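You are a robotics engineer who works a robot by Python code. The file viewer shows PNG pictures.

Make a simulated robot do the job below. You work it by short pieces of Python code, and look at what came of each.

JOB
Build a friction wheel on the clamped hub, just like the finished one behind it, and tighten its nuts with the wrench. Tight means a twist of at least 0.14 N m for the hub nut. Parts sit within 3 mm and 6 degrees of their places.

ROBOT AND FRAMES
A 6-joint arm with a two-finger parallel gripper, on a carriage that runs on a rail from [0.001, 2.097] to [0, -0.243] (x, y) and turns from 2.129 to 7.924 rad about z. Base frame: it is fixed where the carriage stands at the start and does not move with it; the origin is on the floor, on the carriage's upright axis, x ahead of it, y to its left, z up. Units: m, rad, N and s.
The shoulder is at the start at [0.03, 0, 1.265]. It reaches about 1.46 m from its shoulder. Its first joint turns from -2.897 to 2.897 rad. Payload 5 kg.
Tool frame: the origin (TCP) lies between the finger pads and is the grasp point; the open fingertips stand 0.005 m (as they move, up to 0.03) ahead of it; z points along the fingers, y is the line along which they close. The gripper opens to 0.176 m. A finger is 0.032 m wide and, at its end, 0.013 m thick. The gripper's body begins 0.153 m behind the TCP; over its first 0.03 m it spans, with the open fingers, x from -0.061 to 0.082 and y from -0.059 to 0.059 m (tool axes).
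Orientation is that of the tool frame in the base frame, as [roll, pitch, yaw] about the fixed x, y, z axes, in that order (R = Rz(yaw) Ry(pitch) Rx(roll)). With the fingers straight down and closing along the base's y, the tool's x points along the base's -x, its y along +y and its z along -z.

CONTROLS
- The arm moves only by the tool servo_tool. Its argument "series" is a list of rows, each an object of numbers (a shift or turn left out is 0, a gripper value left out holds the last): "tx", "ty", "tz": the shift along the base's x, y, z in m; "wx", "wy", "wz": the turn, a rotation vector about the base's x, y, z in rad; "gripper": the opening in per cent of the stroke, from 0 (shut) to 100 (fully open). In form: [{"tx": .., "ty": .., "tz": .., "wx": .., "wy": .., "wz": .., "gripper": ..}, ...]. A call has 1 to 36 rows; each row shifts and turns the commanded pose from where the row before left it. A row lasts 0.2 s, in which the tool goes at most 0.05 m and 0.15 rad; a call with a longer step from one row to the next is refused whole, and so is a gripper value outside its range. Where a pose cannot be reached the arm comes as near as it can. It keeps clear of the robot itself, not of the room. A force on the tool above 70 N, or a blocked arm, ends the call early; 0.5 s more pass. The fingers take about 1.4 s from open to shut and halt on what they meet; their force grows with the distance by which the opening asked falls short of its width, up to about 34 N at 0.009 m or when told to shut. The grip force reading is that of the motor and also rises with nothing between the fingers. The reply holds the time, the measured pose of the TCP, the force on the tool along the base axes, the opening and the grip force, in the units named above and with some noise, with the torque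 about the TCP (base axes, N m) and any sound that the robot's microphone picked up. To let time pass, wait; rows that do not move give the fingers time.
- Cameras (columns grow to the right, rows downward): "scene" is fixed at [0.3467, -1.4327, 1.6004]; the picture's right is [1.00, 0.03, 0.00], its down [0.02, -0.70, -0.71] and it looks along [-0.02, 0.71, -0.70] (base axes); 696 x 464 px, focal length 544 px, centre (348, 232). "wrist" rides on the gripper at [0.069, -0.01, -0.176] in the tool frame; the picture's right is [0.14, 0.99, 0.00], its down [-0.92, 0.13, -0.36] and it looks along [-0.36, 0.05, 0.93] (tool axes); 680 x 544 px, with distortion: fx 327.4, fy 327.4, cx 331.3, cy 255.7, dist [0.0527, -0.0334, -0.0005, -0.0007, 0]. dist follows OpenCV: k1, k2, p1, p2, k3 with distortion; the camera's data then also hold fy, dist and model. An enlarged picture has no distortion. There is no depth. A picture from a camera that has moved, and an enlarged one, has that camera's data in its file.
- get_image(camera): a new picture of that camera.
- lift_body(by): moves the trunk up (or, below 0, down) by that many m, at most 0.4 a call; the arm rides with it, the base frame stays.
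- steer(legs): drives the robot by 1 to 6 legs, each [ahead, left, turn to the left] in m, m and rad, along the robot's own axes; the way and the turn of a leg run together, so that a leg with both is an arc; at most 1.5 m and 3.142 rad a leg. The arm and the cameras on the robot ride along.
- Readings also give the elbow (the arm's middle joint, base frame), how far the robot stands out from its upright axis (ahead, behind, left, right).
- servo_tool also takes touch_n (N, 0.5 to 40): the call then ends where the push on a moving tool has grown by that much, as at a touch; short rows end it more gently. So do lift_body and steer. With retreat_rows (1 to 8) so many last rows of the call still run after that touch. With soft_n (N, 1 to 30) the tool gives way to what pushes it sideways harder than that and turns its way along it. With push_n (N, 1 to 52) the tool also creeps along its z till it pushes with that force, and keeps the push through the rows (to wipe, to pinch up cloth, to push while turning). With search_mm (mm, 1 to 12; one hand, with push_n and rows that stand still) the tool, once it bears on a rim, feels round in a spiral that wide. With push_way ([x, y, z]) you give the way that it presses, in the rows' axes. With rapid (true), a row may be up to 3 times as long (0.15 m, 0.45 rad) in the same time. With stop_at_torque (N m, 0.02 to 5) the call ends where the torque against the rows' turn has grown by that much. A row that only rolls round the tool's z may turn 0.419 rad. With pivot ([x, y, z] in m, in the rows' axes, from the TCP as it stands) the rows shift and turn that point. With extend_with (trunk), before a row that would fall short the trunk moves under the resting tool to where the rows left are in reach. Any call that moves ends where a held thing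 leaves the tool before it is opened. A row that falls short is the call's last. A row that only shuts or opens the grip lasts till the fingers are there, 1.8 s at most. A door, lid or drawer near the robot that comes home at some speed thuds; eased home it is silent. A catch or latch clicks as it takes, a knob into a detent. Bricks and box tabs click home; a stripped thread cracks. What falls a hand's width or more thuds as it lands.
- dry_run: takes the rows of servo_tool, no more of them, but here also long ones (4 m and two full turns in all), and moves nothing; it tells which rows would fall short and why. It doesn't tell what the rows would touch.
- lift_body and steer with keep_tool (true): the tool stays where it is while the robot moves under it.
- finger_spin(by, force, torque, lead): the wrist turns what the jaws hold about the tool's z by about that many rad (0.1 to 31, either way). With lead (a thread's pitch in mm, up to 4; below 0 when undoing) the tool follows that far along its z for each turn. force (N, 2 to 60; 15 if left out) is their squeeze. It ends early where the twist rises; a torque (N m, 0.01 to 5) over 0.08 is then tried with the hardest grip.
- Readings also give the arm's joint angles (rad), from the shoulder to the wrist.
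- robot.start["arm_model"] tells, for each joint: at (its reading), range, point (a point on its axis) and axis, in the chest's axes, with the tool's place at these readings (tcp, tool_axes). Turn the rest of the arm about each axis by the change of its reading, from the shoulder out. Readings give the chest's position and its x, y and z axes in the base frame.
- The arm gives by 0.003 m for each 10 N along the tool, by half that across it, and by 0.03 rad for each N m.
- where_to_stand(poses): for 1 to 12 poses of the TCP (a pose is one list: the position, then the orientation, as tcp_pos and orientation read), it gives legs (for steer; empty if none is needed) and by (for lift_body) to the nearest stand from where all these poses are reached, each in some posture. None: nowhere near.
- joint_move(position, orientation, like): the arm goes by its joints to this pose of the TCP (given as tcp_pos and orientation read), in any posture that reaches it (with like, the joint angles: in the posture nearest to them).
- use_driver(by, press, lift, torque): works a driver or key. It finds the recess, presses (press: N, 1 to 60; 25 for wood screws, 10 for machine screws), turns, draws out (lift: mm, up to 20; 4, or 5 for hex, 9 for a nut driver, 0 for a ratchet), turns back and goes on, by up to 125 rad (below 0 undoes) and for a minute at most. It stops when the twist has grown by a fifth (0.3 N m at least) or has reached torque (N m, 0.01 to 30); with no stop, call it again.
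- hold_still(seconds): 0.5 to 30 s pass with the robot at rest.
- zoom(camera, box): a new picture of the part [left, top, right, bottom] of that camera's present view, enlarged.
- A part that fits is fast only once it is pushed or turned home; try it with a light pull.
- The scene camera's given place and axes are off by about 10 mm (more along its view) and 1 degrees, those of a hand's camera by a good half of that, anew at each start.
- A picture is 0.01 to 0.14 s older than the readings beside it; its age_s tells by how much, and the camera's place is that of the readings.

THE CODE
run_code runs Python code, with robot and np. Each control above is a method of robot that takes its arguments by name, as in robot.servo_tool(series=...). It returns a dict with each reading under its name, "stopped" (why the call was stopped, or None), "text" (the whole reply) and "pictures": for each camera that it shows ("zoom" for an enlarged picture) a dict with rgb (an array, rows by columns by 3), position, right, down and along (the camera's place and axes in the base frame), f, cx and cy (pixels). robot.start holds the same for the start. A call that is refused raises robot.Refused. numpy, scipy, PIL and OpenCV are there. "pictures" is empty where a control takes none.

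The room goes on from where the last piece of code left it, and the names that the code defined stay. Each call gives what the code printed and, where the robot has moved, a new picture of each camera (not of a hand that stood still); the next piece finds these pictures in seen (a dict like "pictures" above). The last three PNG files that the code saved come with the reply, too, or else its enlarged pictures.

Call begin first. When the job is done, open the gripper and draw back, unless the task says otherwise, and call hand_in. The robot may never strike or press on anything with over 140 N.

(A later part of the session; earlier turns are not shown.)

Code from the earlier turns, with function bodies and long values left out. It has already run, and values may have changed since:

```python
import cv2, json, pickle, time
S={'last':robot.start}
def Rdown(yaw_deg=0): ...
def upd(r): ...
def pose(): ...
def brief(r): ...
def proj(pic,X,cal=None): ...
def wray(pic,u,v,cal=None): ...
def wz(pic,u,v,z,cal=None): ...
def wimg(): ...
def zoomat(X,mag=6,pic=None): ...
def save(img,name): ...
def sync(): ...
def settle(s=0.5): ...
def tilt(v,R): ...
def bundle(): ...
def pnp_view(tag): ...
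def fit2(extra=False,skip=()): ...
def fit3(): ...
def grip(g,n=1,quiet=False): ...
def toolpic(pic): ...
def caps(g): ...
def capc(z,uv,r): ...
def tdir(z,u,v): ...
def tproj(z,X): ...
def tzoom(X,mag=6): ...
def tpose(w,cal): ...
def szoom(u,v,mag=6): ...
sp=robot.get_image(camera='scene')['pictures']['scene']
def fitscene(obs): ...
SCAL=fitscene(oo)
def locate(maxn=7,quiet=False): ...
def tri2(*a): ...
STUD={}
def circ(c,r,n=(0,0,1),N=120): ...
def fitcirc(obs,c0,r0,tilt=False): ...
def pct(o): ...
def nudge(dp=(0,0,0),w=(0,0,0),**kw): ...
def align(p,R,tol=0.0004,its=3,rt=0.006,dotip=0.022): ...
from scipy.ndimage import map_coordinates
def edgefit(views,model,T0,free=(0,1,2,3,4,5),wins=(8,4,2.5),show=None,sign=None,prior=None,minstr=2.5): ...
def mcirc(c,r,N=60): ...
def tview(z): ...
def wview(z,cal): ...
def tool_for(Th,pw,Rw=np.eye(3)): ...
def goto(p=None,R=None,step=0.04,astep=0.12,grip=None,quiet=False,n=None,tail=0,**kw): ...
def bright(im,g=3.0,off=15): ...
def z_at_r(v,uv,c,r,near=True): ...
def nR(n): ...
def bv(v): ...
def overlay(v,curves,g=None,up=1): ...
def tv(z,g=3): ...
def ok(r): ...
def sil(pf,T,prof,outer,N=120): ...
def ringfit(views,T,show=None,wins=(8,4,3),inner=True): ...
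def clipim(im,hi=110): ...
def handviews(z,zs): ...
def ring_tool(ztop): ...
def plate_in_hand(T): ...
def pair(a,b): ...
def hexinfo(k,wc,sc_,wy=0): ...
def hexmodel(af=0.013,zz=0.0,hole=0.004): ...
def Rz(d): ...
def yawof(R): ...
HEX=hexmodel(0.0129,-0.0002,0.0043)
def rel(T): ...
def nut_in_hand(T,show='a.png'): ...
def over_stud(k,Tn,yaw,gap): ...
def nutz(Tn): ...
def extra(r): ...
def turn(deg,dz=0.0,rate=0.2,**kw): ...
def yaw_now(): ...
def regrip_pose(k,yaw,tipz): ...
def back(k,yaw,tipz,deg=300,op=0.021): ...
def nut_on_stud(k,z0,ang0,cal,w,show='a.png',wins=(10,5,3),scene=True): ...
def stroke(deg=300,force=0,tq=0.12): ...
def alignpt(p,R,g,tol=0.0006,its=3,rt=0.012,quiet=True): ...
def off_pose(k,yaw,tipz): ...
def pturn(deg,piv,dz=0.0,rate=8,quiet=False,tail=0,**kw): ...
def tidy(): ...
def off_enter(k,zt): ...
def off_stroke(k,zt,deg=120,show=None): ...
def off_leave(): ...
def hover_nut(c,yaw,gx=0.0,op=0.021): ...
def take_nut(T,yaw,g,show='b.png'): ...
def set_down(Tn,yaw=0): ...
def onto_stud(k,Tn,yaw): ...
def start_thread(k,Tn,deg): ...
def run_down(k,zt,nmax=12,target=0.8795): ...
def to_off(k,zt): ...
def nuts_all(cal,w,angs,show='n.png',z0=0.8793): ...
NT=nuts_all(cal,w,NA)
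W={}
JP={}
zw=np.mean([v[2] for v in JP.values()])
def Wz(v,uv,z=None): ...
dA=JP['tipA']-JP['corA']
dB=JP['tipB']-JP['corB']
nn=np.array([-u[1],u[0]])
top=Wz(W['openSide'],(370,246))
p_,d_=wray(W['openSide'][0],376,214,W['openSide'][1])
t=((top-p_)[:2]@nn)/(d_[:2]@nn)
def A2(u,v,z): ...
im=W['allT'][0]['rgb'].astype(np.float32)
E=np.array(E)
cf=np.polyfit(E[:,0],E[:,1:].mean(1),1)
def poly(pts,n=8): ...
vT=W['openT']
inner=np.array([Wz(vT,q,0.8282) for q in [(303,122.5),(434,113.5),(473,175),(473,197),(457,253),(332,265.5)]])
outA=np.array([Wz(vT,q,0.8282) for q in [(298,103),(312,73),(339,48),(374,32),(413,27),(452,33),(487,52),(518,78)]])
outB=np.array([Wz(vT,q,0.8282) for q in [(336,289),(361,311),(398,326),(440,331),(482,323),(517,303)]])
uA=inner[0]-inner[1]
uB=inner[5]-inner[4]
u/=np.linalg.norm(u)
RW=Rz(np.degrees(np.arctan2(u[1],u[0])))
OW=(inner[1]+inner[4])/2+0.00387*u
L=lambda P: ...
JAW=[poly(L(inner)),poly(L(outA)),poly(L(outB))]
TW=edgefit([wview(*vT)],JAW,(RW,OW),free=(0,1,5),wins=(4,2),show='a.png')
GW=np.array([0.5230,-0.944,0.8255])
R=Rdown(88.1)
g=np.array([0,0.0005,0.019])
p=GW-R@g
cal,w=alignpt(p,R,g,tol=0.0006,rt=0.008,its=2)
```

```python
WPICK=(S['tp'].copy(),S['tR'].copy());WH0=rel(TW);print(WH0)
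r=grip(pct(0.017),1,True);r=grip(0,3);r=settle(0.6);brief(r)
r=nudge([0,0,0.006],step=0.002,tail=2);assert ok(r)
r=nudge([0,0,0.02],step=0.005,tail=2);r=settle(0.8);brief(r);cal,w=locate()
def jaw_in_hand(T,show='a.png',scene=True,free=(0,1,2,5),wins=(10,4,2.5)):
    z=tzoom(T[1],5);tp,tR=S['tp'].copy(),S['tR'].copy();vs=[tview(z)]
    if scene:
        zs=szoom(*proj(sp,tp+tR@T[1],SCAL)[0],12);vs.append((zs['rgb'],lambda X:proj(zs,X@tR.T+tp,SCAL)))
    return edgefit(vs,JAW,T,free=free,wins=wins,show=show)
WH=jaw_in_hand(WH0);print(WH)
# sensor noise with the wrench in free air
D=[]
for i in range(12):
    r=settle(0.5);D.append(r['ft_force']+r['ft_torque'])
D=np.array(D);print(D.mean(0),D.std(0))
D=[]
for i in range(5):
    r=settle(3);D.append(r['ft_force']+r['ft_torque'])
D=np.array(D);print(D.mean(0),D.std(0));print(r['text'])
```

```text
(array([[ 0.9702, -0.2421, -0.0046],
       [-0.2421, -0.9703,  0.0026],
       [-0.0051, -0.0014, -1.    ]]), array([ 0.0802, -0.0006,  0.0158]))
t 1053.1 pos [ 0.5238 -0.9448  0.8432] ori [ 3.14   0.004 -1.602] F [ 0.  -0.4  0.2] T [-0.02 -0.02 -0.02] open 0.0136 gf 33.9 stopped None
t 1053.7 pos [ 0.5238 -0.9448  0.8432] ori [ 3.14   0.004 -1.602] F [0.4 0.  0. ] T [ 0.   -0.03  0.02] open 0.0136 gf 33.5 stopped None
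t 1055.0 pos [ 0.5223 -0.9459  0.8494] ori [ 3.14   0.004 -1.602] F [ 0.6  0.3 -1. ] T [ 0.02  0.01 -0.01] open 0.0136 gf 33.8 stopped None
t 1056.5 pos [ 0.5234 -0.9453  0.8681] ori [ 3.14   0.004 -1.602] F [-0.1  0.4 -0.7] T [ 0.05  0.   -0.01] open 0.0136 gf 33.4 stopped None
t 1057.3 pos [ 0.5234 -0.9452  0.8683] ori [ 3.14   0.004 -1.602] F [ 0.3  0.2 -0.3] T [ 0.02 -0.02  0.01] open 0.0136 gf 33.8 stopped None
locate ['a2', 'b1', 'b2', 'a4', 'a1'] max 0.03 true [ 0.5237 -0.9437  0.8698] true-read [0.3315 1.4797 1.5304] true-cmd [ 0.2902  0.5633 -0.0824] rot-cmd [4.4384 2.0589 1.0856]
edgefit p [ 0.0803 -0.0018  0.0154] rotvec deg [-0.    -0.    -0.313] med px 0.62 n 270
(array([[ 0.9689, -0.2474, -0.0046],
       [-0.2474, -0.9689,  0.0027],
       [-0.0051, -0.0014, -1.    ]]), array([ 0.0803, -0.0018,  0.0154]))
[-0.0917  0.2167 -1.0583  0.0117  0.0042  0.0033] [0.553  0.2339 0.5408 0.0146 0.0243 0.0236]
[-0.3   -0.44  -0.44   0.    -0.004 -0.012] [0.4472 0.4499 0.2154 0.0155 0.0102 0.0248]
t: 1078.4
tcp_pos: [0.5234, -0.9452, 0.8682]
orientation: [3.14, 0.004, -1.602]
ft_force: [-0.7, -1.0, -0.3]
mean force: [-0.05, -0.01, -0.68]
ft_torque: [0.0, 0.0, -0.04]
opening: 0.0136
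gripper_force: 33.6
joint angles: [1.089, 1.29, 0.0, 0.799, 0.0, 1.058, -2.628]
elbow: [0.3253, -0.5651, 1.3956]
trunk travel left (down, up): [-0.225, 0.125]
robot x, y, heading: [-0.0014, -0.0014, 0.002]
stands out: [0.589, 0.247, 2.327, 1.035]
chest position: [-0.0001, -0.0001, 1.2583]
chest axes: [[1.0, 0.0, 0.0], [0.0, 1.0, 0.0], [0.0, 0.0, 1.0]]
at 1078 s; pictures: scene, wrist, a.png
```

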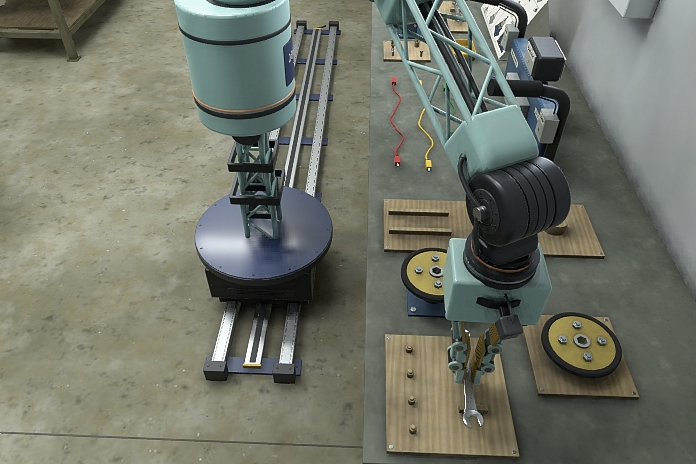

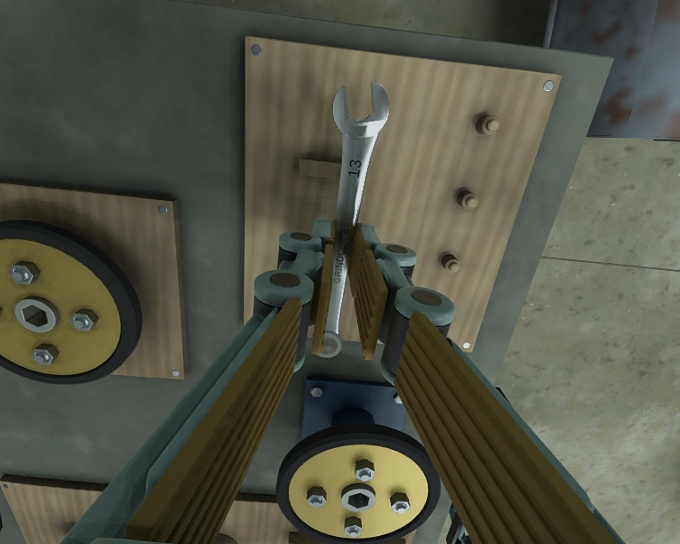

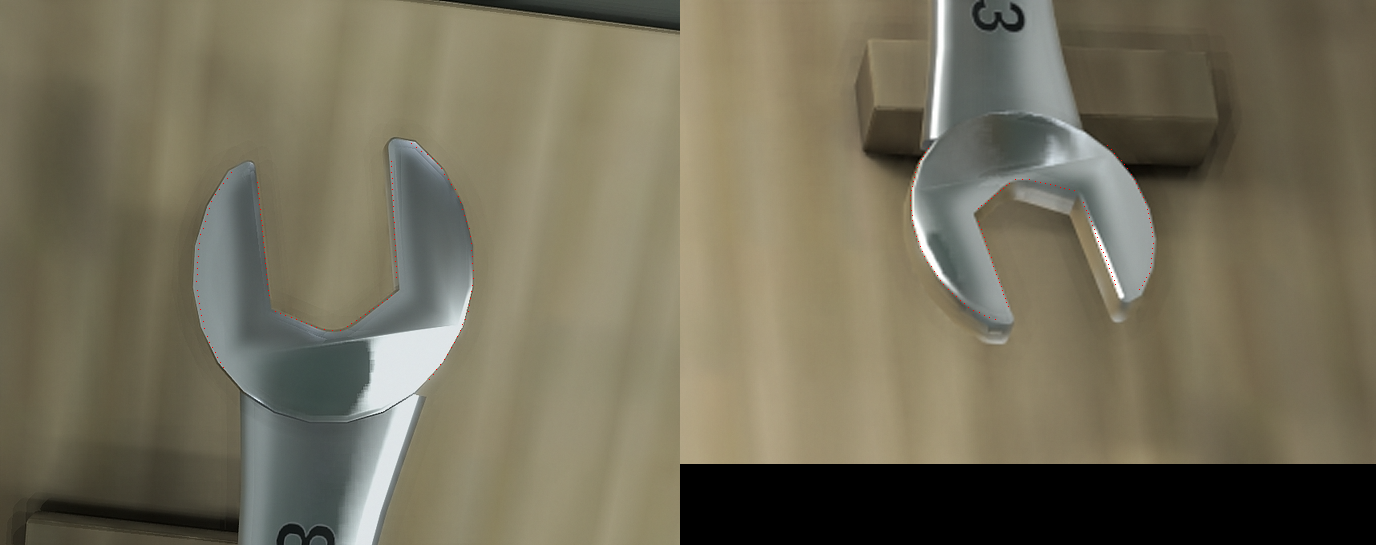

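```python
for k in STUD: STUD[k][:2]=(STUD[k][:2]+NT[k][1][:2])/2
ZJ=0.8803
def jaw_pose(k,udeg,d,z=ZJ):
    Ru=Rz(udeg);O=np.r_[STUD[k][:2],z]-d*Ru[:,0]
    return tool_for(WH,O,Ru)
def jaw_world(): return S['tR']@WH[0],S['tp']+S['tR']@WH[1]
def jaw_state(k,cal,w,a0,show='a.png',ztop=0.879):
    Rj,Oj=jaw_world();X=np.r_[STUD[k][:2],ztop];z=zoomat((X+Oj)/2,5,w)
    T=edgefit([wview(z,cal)],HEX[:1],(Rz(a0),X),free=(0,1,5),wins=(8,3,2),minstr=4)
    q=Rj.T@(T[1]-Oj);da=(yawof(T[0])-yawof(Rj)+30)%60-30
    print('nut in jaw frame mm',(q*1000).round(2),'nut-jaw angle',round(da,1),'jaw z',Oj[2].round(4),'jaw u',round(yawof(Rj),1),'tilt',Rj[:2,2].round(4),'nut angle',round(yawof(T[0]),1))
    if show:
        cur=[np.vstack([m[0] for m in JAW])@Rj.T+Oj,HEX[0][0]@T[0].T+T[1]];save(overlay((z,cal),cur),show)
    return q,da,yawof(T[0])
k='+x';ud=-120.5
p,R=jaw_pose(k,ud,0.0175);print(p,yawof(R@np.diag([-1,1,-1])))
r=nudge([0,0,0.06],step=0.015,quiet=True);assert ok(r)
r=goto(p+[0,0,0.03],R,step=0.02,astep=0.08,quiet=True);assert ok(r)
r=goto(p+[0,0,0.010],R,step=0.005,quiet=True,touch_n=3);assert ok(r)
cal,w=alignpt(p+[0,0,0.010],R,WH[1],tol=0.0006,rt=0.006);tidy()
WHb=jaw_in_hand(WH,'b.png',wins=(4,2.5))
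r=nudge([0,0,-0.010],step=0.001,touch_n=2.5);assert ok(r)
cal,w=alignpt(p,R,WH[1],tol=0.0005,rt=0.01,its=3)
q,da,na=jaw_state(k,cal,w,0)
save(szoom(*proj(sp,STUD[k],SCAL)[0],10)['rgb'],'c.png')
```

```text
[ 0.5848 -0.6792  0.8961] 45.17837089357449
aligned: err mm [-0.58  0.21  0.56] rot mrad [ 0.5  2.9 -4.4] its 1
edgefit p [ 0.0804 -0.0019  0.0154] rotvec deg [-0.     -0.     -0.9606] med px 0.44 n 270
t 1088.4 pos [ 0.5837 -0.6794  0.8959] ori [ 3.14   0.005 -2.349] F [-0.5  0.6 -0.9] T [ 0.03 -0.03 -0.01] open 0.0136 gf 33.3 stopped None
aligned: err mm [-0.04  0.23  0.36] rot mrad [ 1.1  2.5 -4.4] its 1
edgefit p [ 0.5204 -0.7521  0.879 ] rotvec deg [ 0.      0.     -0.0173] med px 0.27 n 55
nut in jaw frame mm [17.16 -0.55 -0.93] nut-jaw angle 0.2 jaw z 0.8799 jaw u -120.2 tilt [-0.0025  0.0011] nut angle -0.0
at 1090 s; pictures: scene, wrist, b.png, a.png, c.png
```

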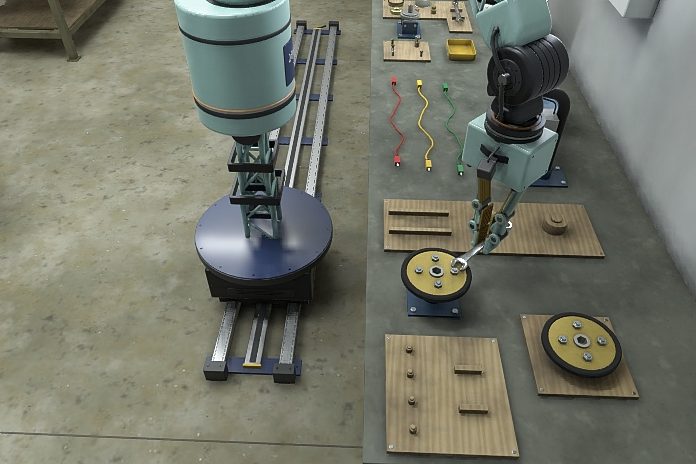

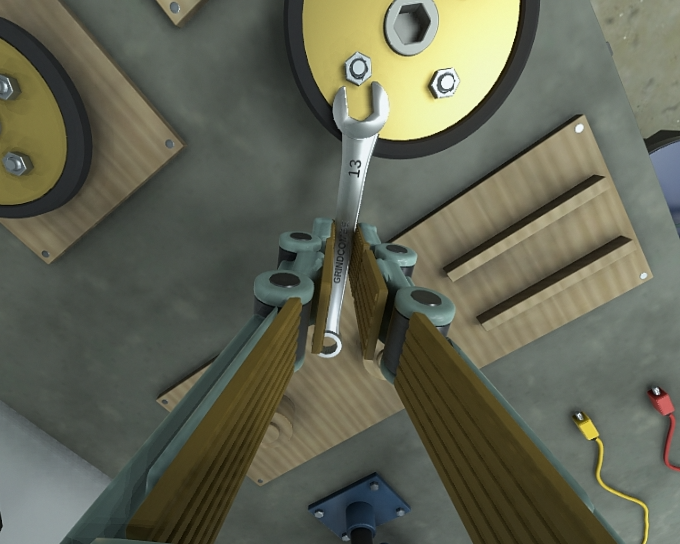

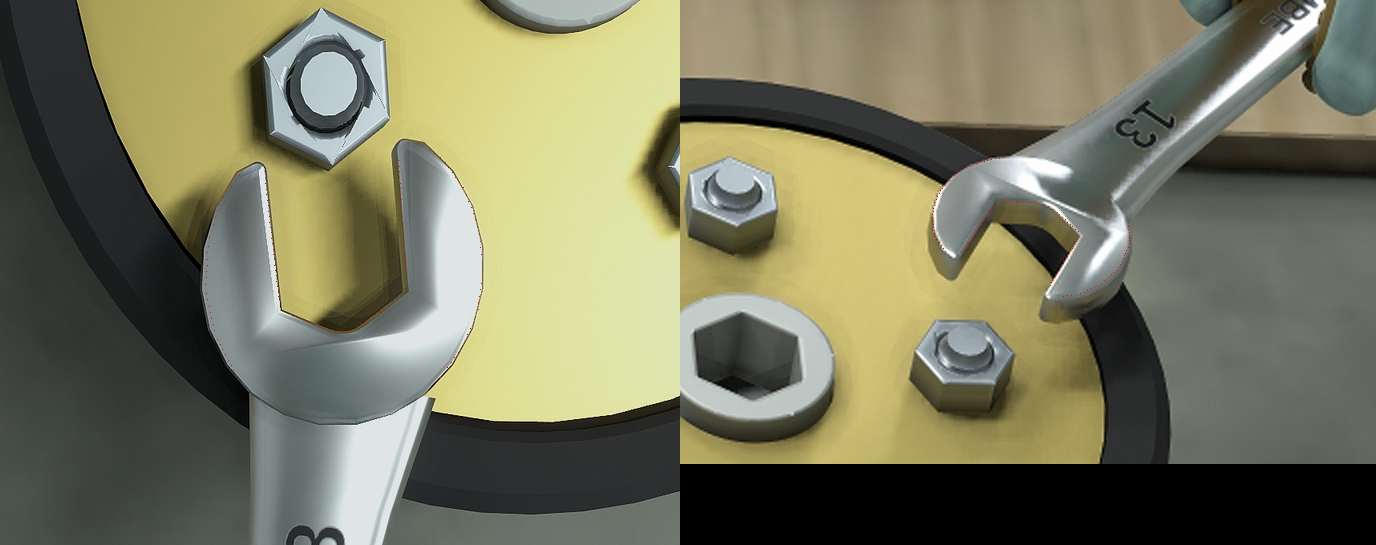

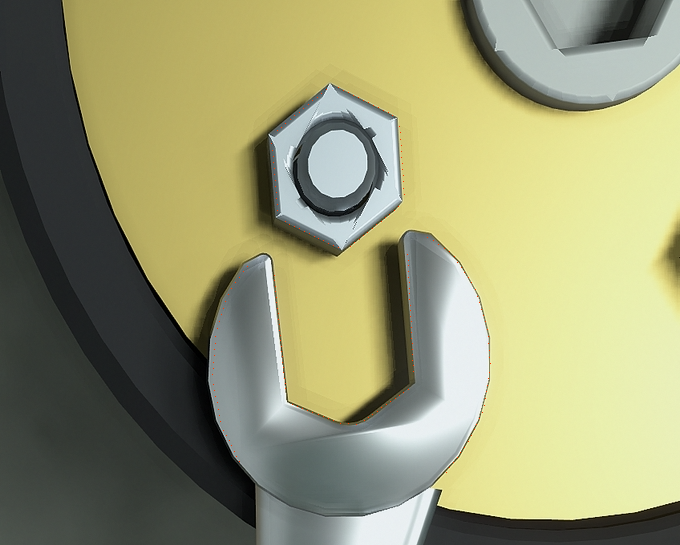

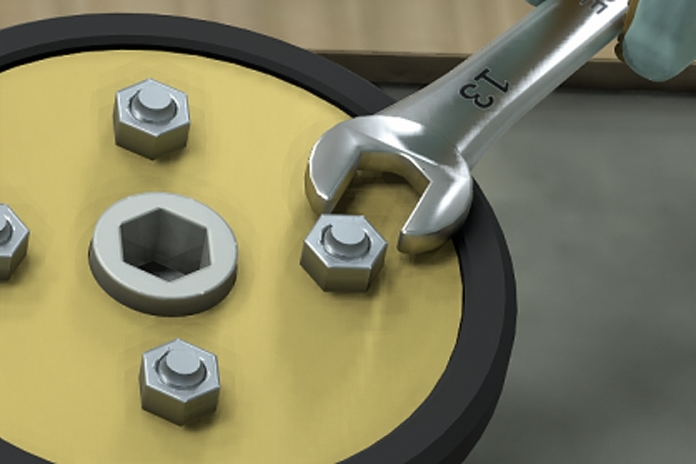

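```python
def sense(k,sec=1.0,n=1):
    F=[];T=[]
    for i in range(n):
        r=settle(sec);F.append(r.get('mean force',r['ft_force']));T.append(r['ft_torque'])
    F=np.mean(F,0);T=np.mean(T,0);rr=pose()[0]-STUD[k]
    tau=T[2]+rr[0]*F[1]-rr[1]*F[0]
    return tau,F,T
def slide_in(k,q,d=0.002):
    Rj,Oj=jaw_world();u=Rj[:,0].copy();v=Rj[:,1].copy();u[2]=0;v[2]=0
    r=nudge(u*0.002+v*q[1],n=2,quiet=True)
    r=nudge(u*(q[0]-0.002-d),step=0.0007,touch_n=5);return r
r=slide_in(k,q);print(sense(k));cal,w=locate();q,da,na=jaw_state(k,cal,w,0)
save(szoom(*proj(sp,STUD[k],SCAL)[0],10)['rgb'],'c.png')
```

```text
t 1092.8 pos [ 0.5813 -0.6825  0.8947] ori [ 3.14   0.005 -2.349] F [0.5 1.2 0. ] T [ 0.02 -0.02  0.  ] open 0.0131 gf 33.7 stopped stopped in row 7: the force on the tool changed by as much as was asked; the commanded pose now lies on the row's line, as far along as the tool got
(np.float64(0.03293673839470737), array([ 1.92,  0.94, -0.34]), array([ 0.01, -0.03,  0.11]))
locate ['b2', 'c3', 'c4', 'c1', 'b4', 'a3', 'c2'] max 0.022 true [ 0.5825 -0.6824  0.8957] true-read [1.0587 0.066  1.1312] true-cmd [0.6688 0.3517 0.2713] rot-cmd [-3.4098 -6.8136  2.3162]
edgefit p [ 0.5206 -0.7522  0.879 ] rotvec deg [ 0.      0.     -7.4943] med px 0.61 n 67
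nut in jaw frame mm [13.41 -0.11 -0.77] nut-jaw angle -7.1 jaw z 0.8798 jaw u -120.4 tilt [-0.0068  0.0034] nut angle -7.5
at 1094 s; pictures: scene, wrist, a.png, c.png
```

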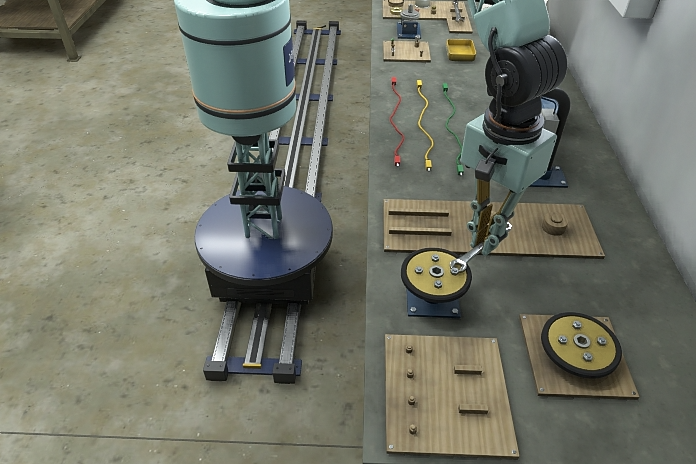

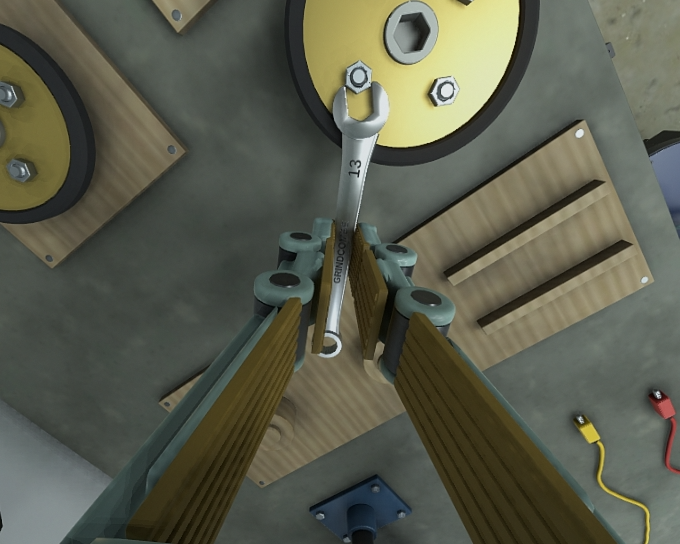

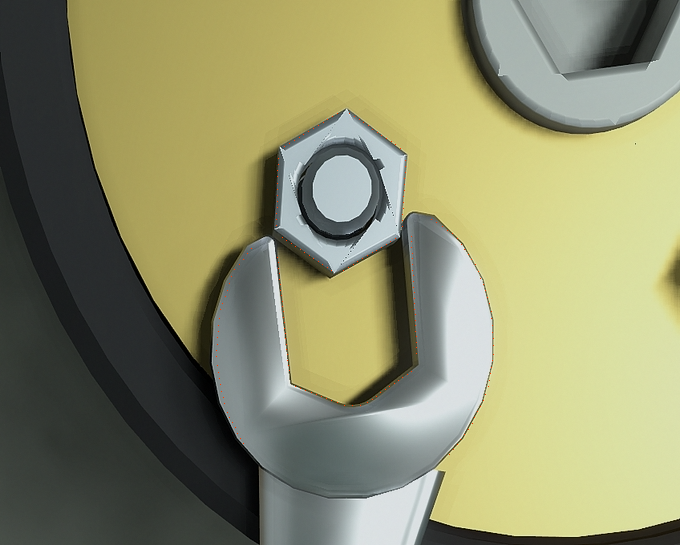

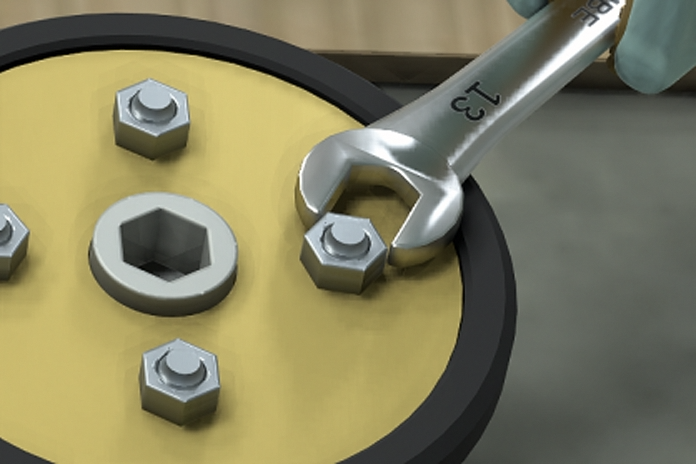

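```python
Rj,Oj=jaw_world()
r=nudge(-Rj[:,0]*[1,1,0]*0.005,step=0.001,quiet=True);r=nudge([0,0,0.007],step=0.002,tail=2);settle(0.6);cal,w=locate()
WH=jaw_in_hand(WH,'b.png',wins=(6,3,2.5));print(WH)
q,da,na=jaw_state(k,cal,w,-7)
ud=na-120
p,R=jaw_pose(k,ud,0.002,0.8862);tidy()
r=goto(p,R,step=0.002,astep=0.02,touch_n=3)
cal,w=alignpt(p,R,WH[1],tol=0.0005,rt=0.01,its=3)
q,da,na=jaw_state(k,cal,w,na,'c.png')
```

```text
t 1096.5 pos [ 0.584  -0.6774  0.8998] ori [ 3.141  0.008 -2.351] F [ 0.8  0.1 -0.8] T [ 0.01 -0.05  0.02] open 0.0131 gf 33.7 stopped None
locate ['b2', 'c3', 'c4', 'c1', 'b4', 'c2'] max 0.009 true [ 0.5843 -0.678   0.9024] true-read [ 0.3782 -0.5875  2.6037] true-cmd [-0.0394  0.4841 -0.0562] rot-cmd [-1.5463 -5.4497 -0.8443]
edgefit p [ 0.0804 -0.002   0.0154] rotvec deg [-0.     -0.     -0.9065] med px 0.48 n 272
(array([[ 0.9649, -0.2627, -0.0046],
       [-0.2626, -0.9649,  0.0027],
       [-0.0051, -0.0014, -1.    ]]), array([ 0.0804, -0.002 ,  0.0154]))
edgefit p [ 0.5206 -0.7523  0.879 ] rotvec deg [ 0.     0.    -1.931] med px 0.36 n 72
nut in jaw frame mm [18.18  0.52 -7.4 ] nut-jaw angle -9.3 jaw z 0.8864 jaw u -119.6 tilt [-0.0055  0.0016] nut angle -8.9
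t 1100.2 pos [ 0.5848 -0.7017  0.903 ] ori [-3.141  0.007 -2.518] F [ 0.7 -0.7 -1. ] T [-0.02 -0.03  0.01] open 0.0131 gf 33.3 stopped None
aligned: err mm [-0.09  0.09 -0.38] rot mrad [1.4 4.8 0.3] its 1
edgefit p [ 0.5205 -0.7523  0.879 ] rotvec deg [ 0.      0.     -0.7098] med px 0.28 n 72
nut in jaw frame mm [ 1.99 -0.24 -7.58] nut-jaw angle -0.7 jaw z 0.8866 jaw u -128.9 tilt [-0.0048  0.0014] nut angle -9.6
at 1102 s; pictures: scene, wrist, b.png, a.png, c.png
```

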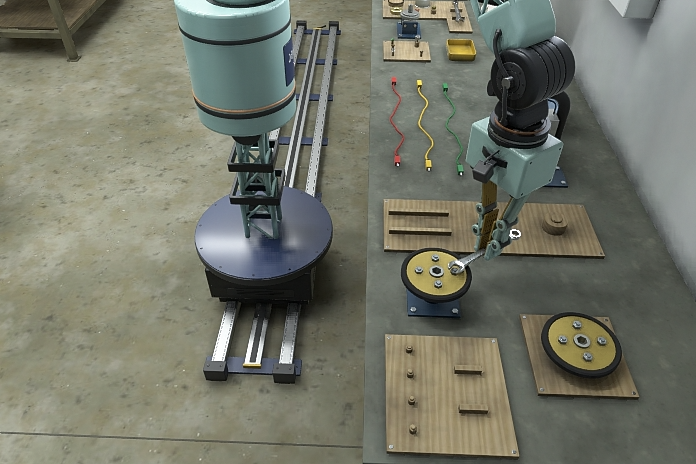

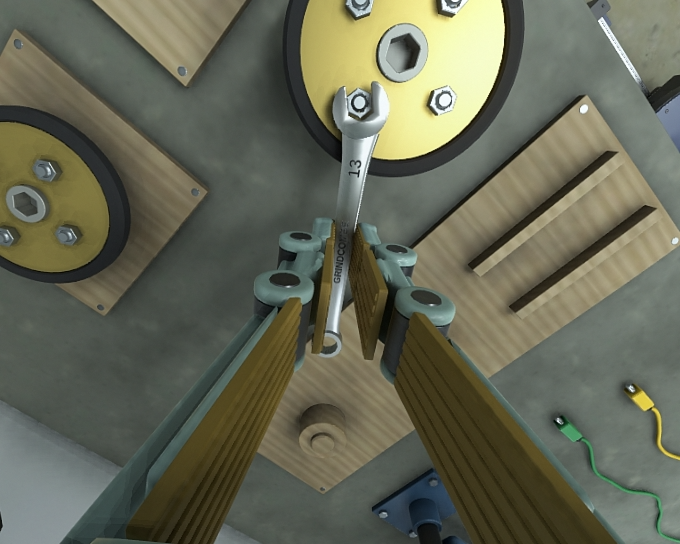

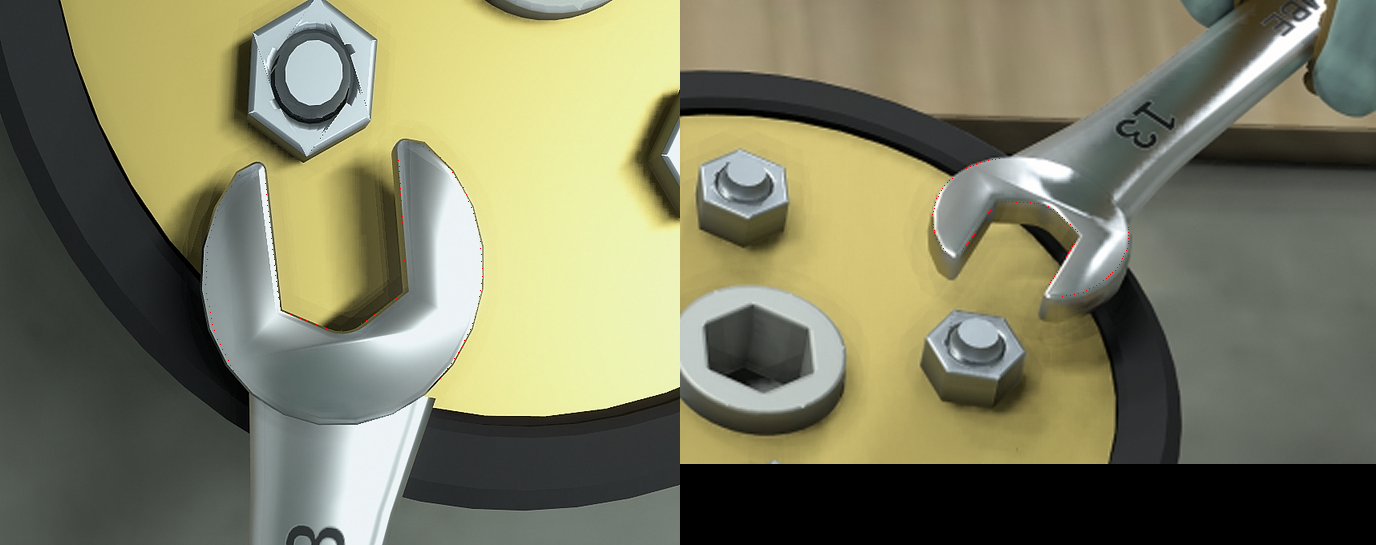

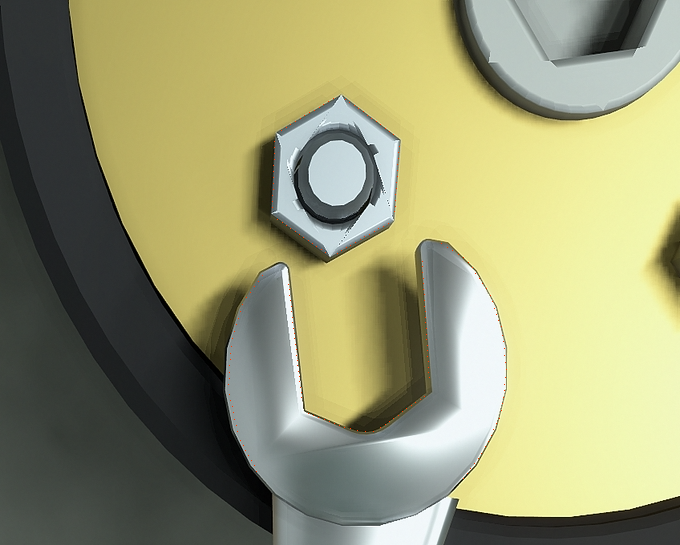

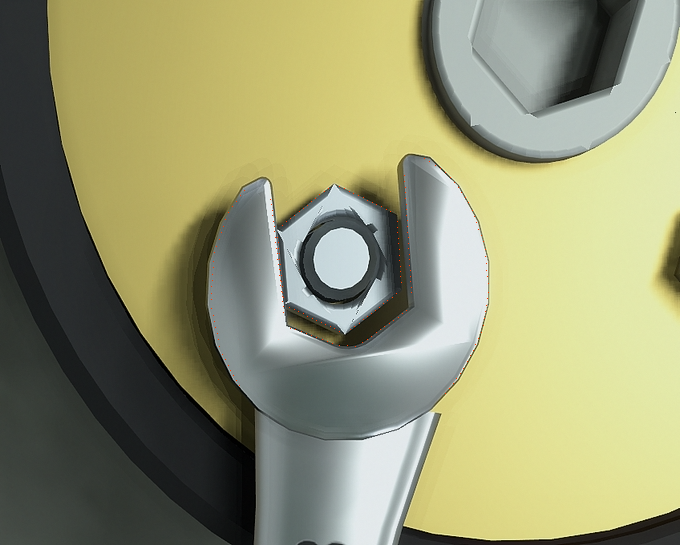

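```python
nudge([0,0,0.012],step=0.004,quiet=True);Rj,Oj=jaw_world();nudge(-Rj[:,0]*[1,1,0]*0.02,step=0.005,quiet=True);settle(0.6)
z=tzoom(WH[1],6);im=z['rgb'].astype(np.float32)
def jaw_edge(side,zz):
    out=[]
    for x in np.linspace(-0.002,0.008,11):
        ys=side*np.arange(0.005,0.008,0.00002);P=np.c_[0*ys+x,ys,0*ys+zz]@WH[0].T+WH[1];uv=tproj(z,P)-0.5
        val=np.stack([map_coordinates(im[...,c],[uv[:,1],uv[:,0]],order=1) for c in range(3)],-1)
        gr=np.linalg.norm(np.gradient(val,axis=0),axis=1);j=np.where(gr>0.45*gr.max())[0][0]
        while j+1<len(gr) and gr[j+1]>=gr[j]: j+=1
        out.append((x,ys[j]))
    out=np.array(out);c=np.polyfit(out[:,0],out[:,1],1);print(side,(out[:,1]*1000).round(2),'slope deg',np.degrees(c[0]).round(2),'y at 2mm',round(np.polyval(c,0.002)*1000,3));return c
cL=jaw_edge(1,-0.0003);cR=jaw_edge(-1,-0.0051)
save(cv2.resize(z['rgb'][80:400,200:520],None,fx=3,fy=3,interpolation=cv2.INTER_CUBIC),'a.png')
```

```text
1 [6.64 6.58 6.5  6.54 6.54 6.7  6.74 6.54 6.54 6.6  6.54] slope deg -0.05 y at 2mm 6.588
-1 [-6.96 -6.92 -6.92 -6.92 -6.9  -6.9  -6.9  -6.84 -6.82 -6.82 -6.82] slope deg 0.81 y at 2mm -6.898
at 1105 s; pictures: scene, wrist, a.png
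```

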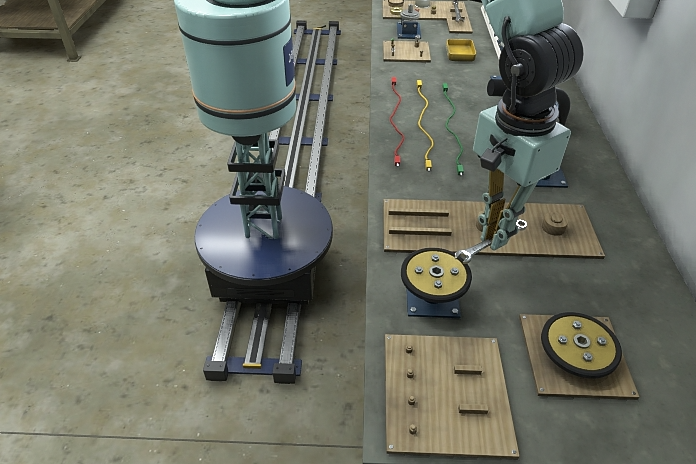

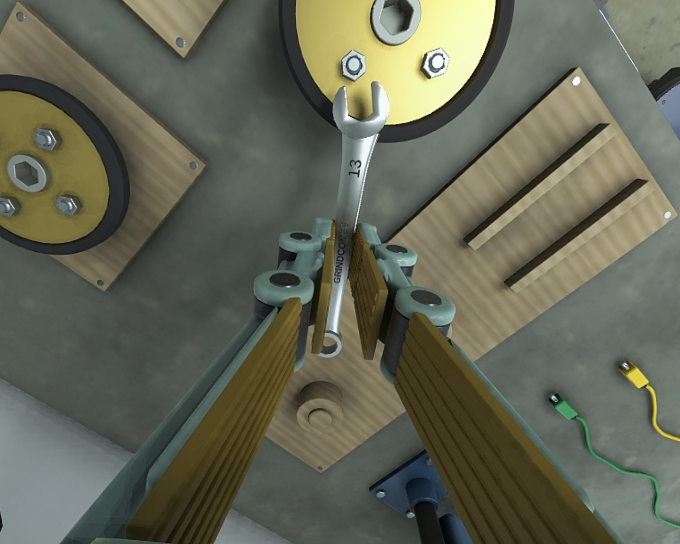

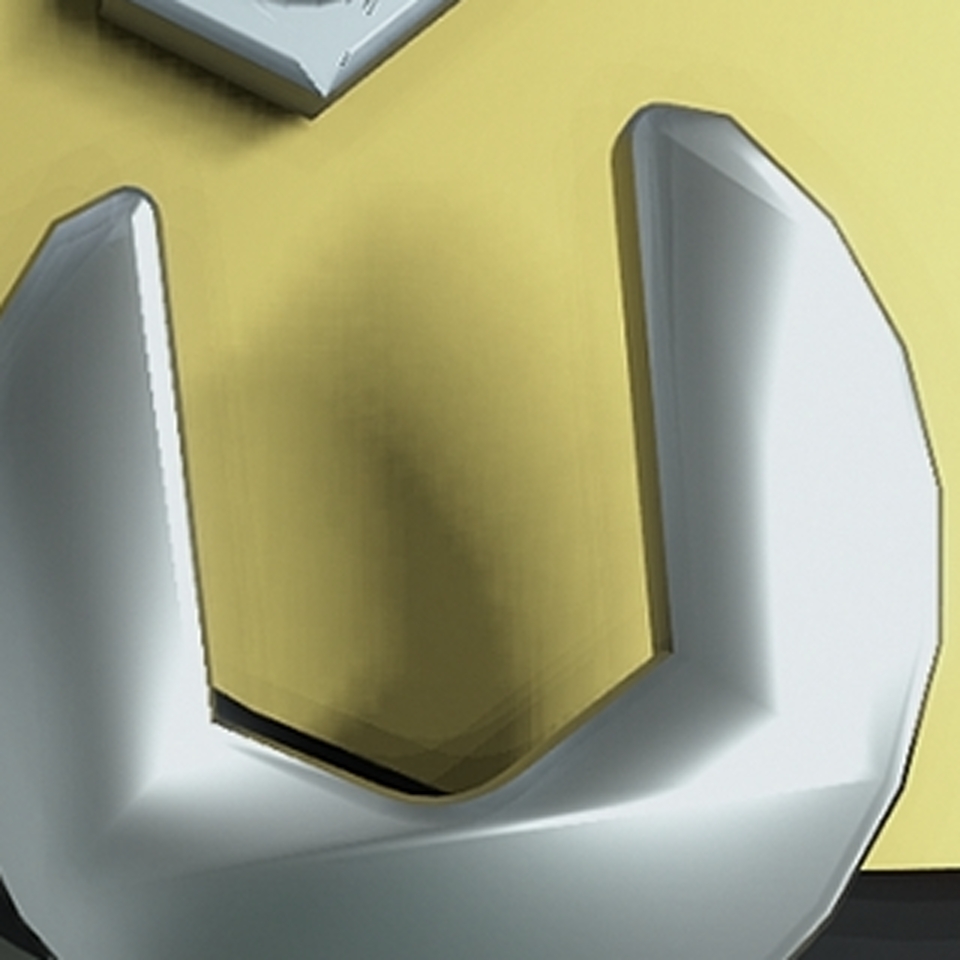

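```python
WH=(WH[0]@Rz(0.5),WH[1]+WH[0]@[0,-0.00014,0]);print(WH)
def hover_jaw(k,na,ud,d=0.0022,z=0.8857):
    p,R=jaw_pose(k,ud,d,z)
    r=goto(p+[0,0,0.006],R,step=0.01,astep=0.08,quiet=True);assert ok(r)
    cal,w=alignpt(p+[0,0,0.006],R,WH[1],tol=0.001,rt=0.008,its=1)
    r=nudge([0,0,-0.006],step=0.001,touch_n=3,quiet=True);assert ok(r)
    cal,w=alignpt(p,R,WH[1],tol=0.0007,rt=0.01,its=3)
    return trim_jaw(k,na,cal,w)
def trim_jaw(k,na,cal,w,tol=0.0001):
    for i in range(7):
        q,da,na=jaw_state(k,cal,w,na,'a.png')
        if abs(q[1])<tol: break
        nudge(w=[0,0,q[1]/0.079*0.8],quiet=True);settle(0.7);cal,w=locate(quiet=True)
    return q,da,na
def trunk(by,touch=3):
    r=upd(robot.lift_body(by=float(by),touch_n=touch));brief(r);extra(r)
    settle(0.5);old=S['tp'][2];cal,w=locate(quiet=True);S['cp']=S['cp']+[0,0,S['tp'][2]-old];return r,cal,w
na=-9.6;ud=na-120
q,da,na=hover_jaw(k,na,ud)
if abs(q[1])<0.00015 and abs(da)<2:
    r,cal,w=trunk(ZJ-jaw_world()[1][2]);q,da,na=jaw_state(k,cal,w,na,'b.png');print(sense(k))
    save(szoom(*proj(sp,STUD[k],SCAL)[0],10)['rgb'],'c.png')
```

```text
(array([[ 0.9625, -0.2711, -0.0046],
       [-0.2711, -0.9626,  0.0027],
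       [-0.0051, -0.0014, -1.    ]]), array([ 0.0804, -0.0018,  0.0154]))
aligned: err mm [-0.49  0.7  -0.57] rot mrad [-1.2 -4.1 -6.2] its 1
aligned: err mm [-0.6   0.16 -0.25] rot mrad [-1.3 -4.1 -6.1] its 0
edgefit p [ 0.52   -0.7522  0.879 ] rotvec deg [ 0.      0.     -0.6095] med px 0.17 n 70
nut in jaw frame mm [ 2.7  -1.17 -6.96] nut-jaw angle -1.0 jaw z 0.886 jaw u -129.3 tilt [ 0.0041 -0.0013] nut angle -10.2
edgefit p [ 0.5207 -0.7528  0.879 ] rotvec deg [0.     0.     0.3962] med px 0.29 n 68
nut in jaw frame mm [ 2.99  0.92 -6.55] nut-jaw angle 0.3 jaw z 0.8855 jaw u -130.1 tilt [ 0.0039 -0.0017] nut angle -9.8
edgefit p [ 0.5206 -0.7524  0.879 ] rotvec deg [ 0.      0.     -0.8922] med px 0.27 n 69
nut in jaw frame mm [ 2.6  -0.17 -7.27] nut-jaw angle -1.1 jaw z 0.8863 jaw u -129.6 tilt [ 0.0037 -0.0018] nut angle -10.7
edgefit p [ 0.5206 -0.7523  0.879 ] rotvec deg [0.     0.     0.0242] med px 0.25 n 71
nut in jaw frame mm [ 2.6  -0.16 -6.98] nut-jaw angle -1.1 jaw z 0.886 jaw u -129.6 tilt [ 0.0036 -0.0017] nut angle -10.7
edgefit p [ 0.5206 -0.7524  0.879 ] rotvec deg [ 0.      0.     -0.1558] med px 0.28 n 71
nut in jaw frame mm [ 2.6  -0.16 -7.01] nut-jaw angle -1.3 jaw z 0.886 jaw u -129.6 tilt [ 0.0036 -0.0017] nut angle -10.8
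edgefit p [ 0.5206 -0.7523  0.879 ] rotvec deg [0.     0.     0.2309] med px 0.32 n 71
nut in jaw frame mm [ 2.6  -0.16 -7.  ] nut-jaw angle -1.0 jaw z 0.886 jaw u -129.6 tilt [ 0.0036 -0.0017] nut angle -10.6
edgefit p [ 0.5203 -0.7525  0.879 ] rotvec deg [0.     0.     7.0182] med px 0.72 n 65
nut in jaw frame mm [ 3.12  0.41 -6.69] nut-jaw angle 6.5 jaw z 0.8857 jaw u -130.1 tilt [ 0.0034 -0.0021] nut angle -3.6
at 1118 s; pictures: scene, wrist, a.png
```

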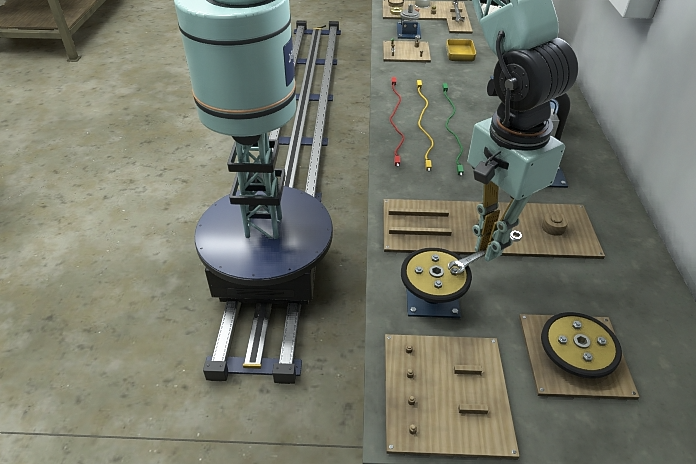

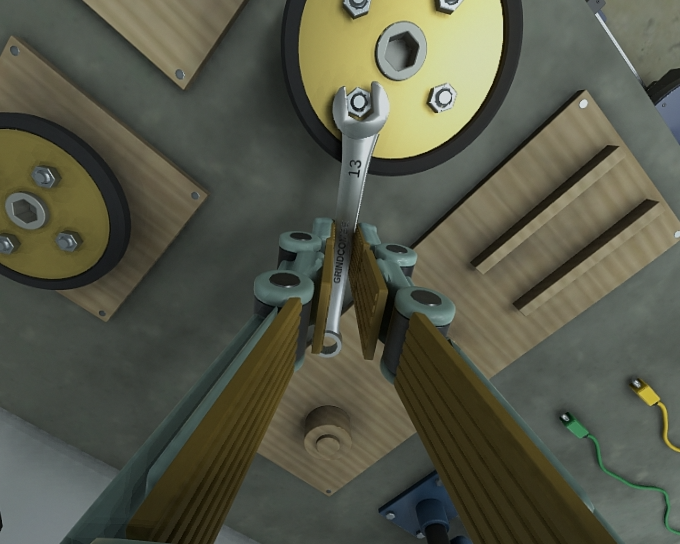

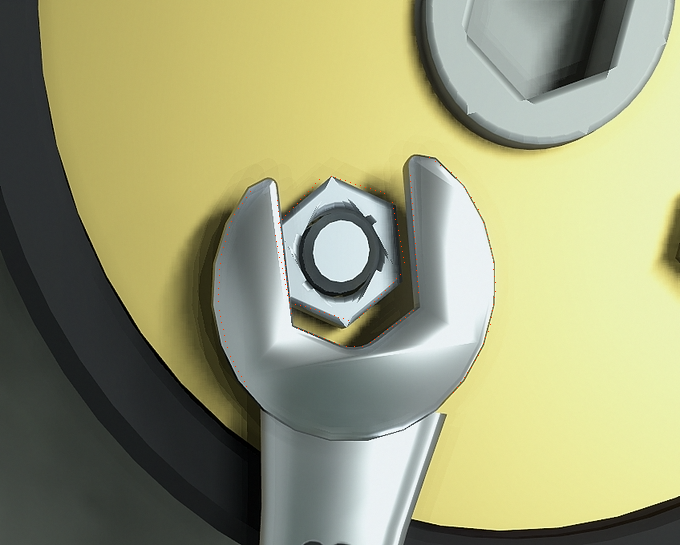

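```python
STOP=[mcirc([0,0,0],0.00295,48)]
def stud_q(k,cal,w,show='a.png'):
    Rj,Oj=jaw_world();X=np.r_[STUD[k][:2],0.8814];z=zoomat(X,6,w)
    import io,contextlib
    with contextlib.redirect_stdout(io.StringIO()):
        T=edgefit([wview(z,cal)],STOP,(np.eye(3),X),free=(0,1),wins=(5,3,2),minstr=4)
    q=Rj.T@(T[1]-Oj)
    print('stud in jaw frame mm',(q*1000).round(2),'stud off',((T[1]-X)*1000).round(2)[:2],'jaw z',Oj[2].round(4),'jaw u',round(yawof(Rj),1),'tilt',Rj[:2,2].round(4))
    if show: save(overlay((z,cal),[STOP[0][0]+T[1]]),show)
    return q
def trim_jaw(k,tol=0.00013,n=8):
    for i in range(n):
        settle(0.7);cal,w=locate(quiet=True);q=stud_q(k,cal,w)
        if abs(q[1])<tol or i==n-1: break
        nudge(w=[0,0,q[1]/0.079*0.7],quiet=True)
    return q
q=trim_jaw(k)
if abs(q[1])<0.0002:
    r,cal,w=trunk(ZJ-jaw_world()[1][2]);q=stud_q(k,cal,w,'b.png');print(sense(k))
    save(szoom(*proj(sp,STUD[k],SCAL)[0],10)['rgb'],'c.png')
```

```text
stud in jaw frame mm [ 2.33  0.14 -4.27] stud off [-0.03  0.06] jaw z 0.8857 jaw u -129.6 tilt [ 0.0032 -0.0022]
stud in jaw frame mm [ 2.33  0.16 -4.27] stud off [-0.02  0.06] jaw z 0.8857 jaw u -129.6 tilt [ 0.0032 -0.0022]
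stud in jaw frame mm [ 2.3   0.16 -4.28] stud off [-0.03  0.07] jaw z 0.8857 jaw u -129.6 tilt [ 0.0032 -0.002 ]
stud in jaw frame mm [ 2.29  0.16 -4.27] stud off [-0.03  0.06] jaw z 0.8857 jaw u -129.6 tilt [ 0.0032 -0.0021]
stud in jaw frame mm [ 2.31  0.15 -4.27] stud off [-0.02  0.05] jaw z 0.8857 jaw u -129.6 tilt [ 0.0032 -0.0022]
stud in jaw frame mm [ 2.34  0.15 -4.26] stud off [-0.02  0.05] jaw z 0.8857 jaw u -129.6 tilt [ 0.0032 -0.0022]
stud in jaw frame mm [ 2.33  0.16 -4.26] stud off [-0.02  0.05] jaw z 0.8857 jaw u -129.6 tilt [ 0.0032 -0.0022]
stud in jaw frame mm [ 2.18 -0.6  -3.99] stud off [-0.08  0.1 ] jaw z 0.8854 jaw u -129.1 tilt [ 0.003  -0.0022]
at 1126 s; pictures: scene, wrist, a.png
```

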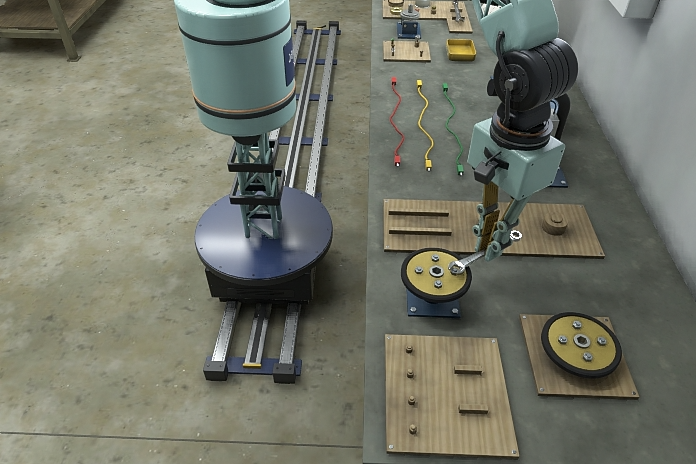

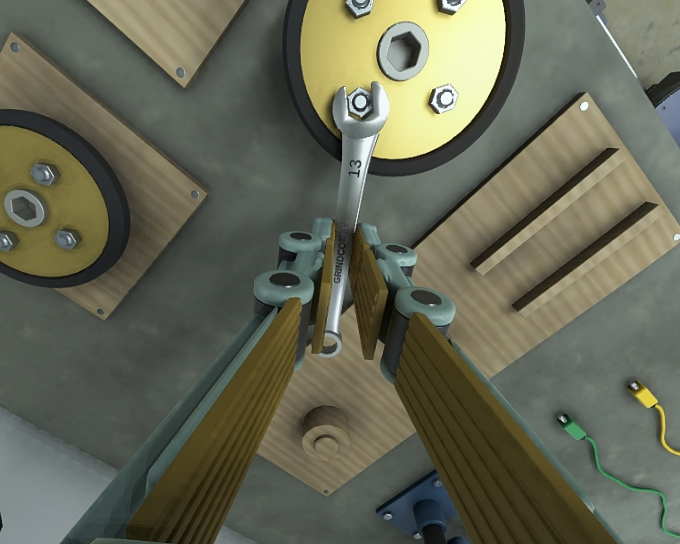

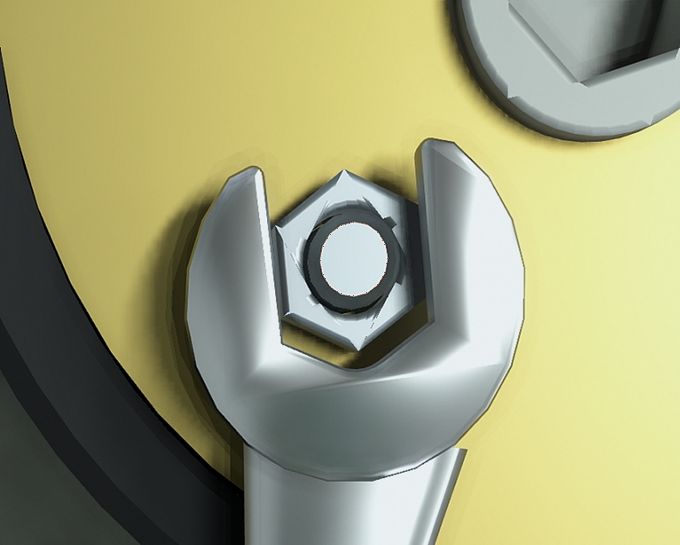

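```python
q=trim_jaw(k,0.00018)
if abs(q[1])<0.0002:
    r,cal,w=trunk(ZJ-jaw_world()[1][2]);q=stud_q(k,cal,w,'b.png');print(sense(k))
    save(szoom(*proj(sp,STUD[k],SCAL)[0],10)['rgb'],'c.png')
```

```text
stud in jaw frame mm [ 2.16 -0.59 -3.98] stud off [-0.08  0.1 ] jaw z 0.8854 jaw u -129.1 tilt [ 0.003  -0.0021]
stud in jaw frame mm [ 2.32  0.13 -4.69] stud off [-0.02  0.09] jaw z 0.8861 jaw u -129.6 tilt [ 0.0029 -0.0024]
t 1128.4 pos [ 0.5862 -0.704   0.8985] ori [ 3.135  0.    -2.536] F [-0.2 -0.2 -0.3] T [0.02 0.05 0.01] open 0.0131 gf 33.9 stopped the force on the tool changed by as much as was asked; the commanded pose is now the measured one
   | ['stopped: the force on the tool changed by as much as was asked; the commanded pose is now the measured one']
stud in jaw frame mm [ 1.93  0.18 -2.82] stud off [-0.01  0.07] jaw z 0.8842 jaw u -129.6 tilt [ 0.0038 -0.002 ]
(np.float64(-0.009804220751784025), array([ 0.05,  0.04, -0.92]), array([ 0.01,  0.01, -0.01]))
at 1130 s; pictures: scene, wrist, a.png, b.png, c.png
```

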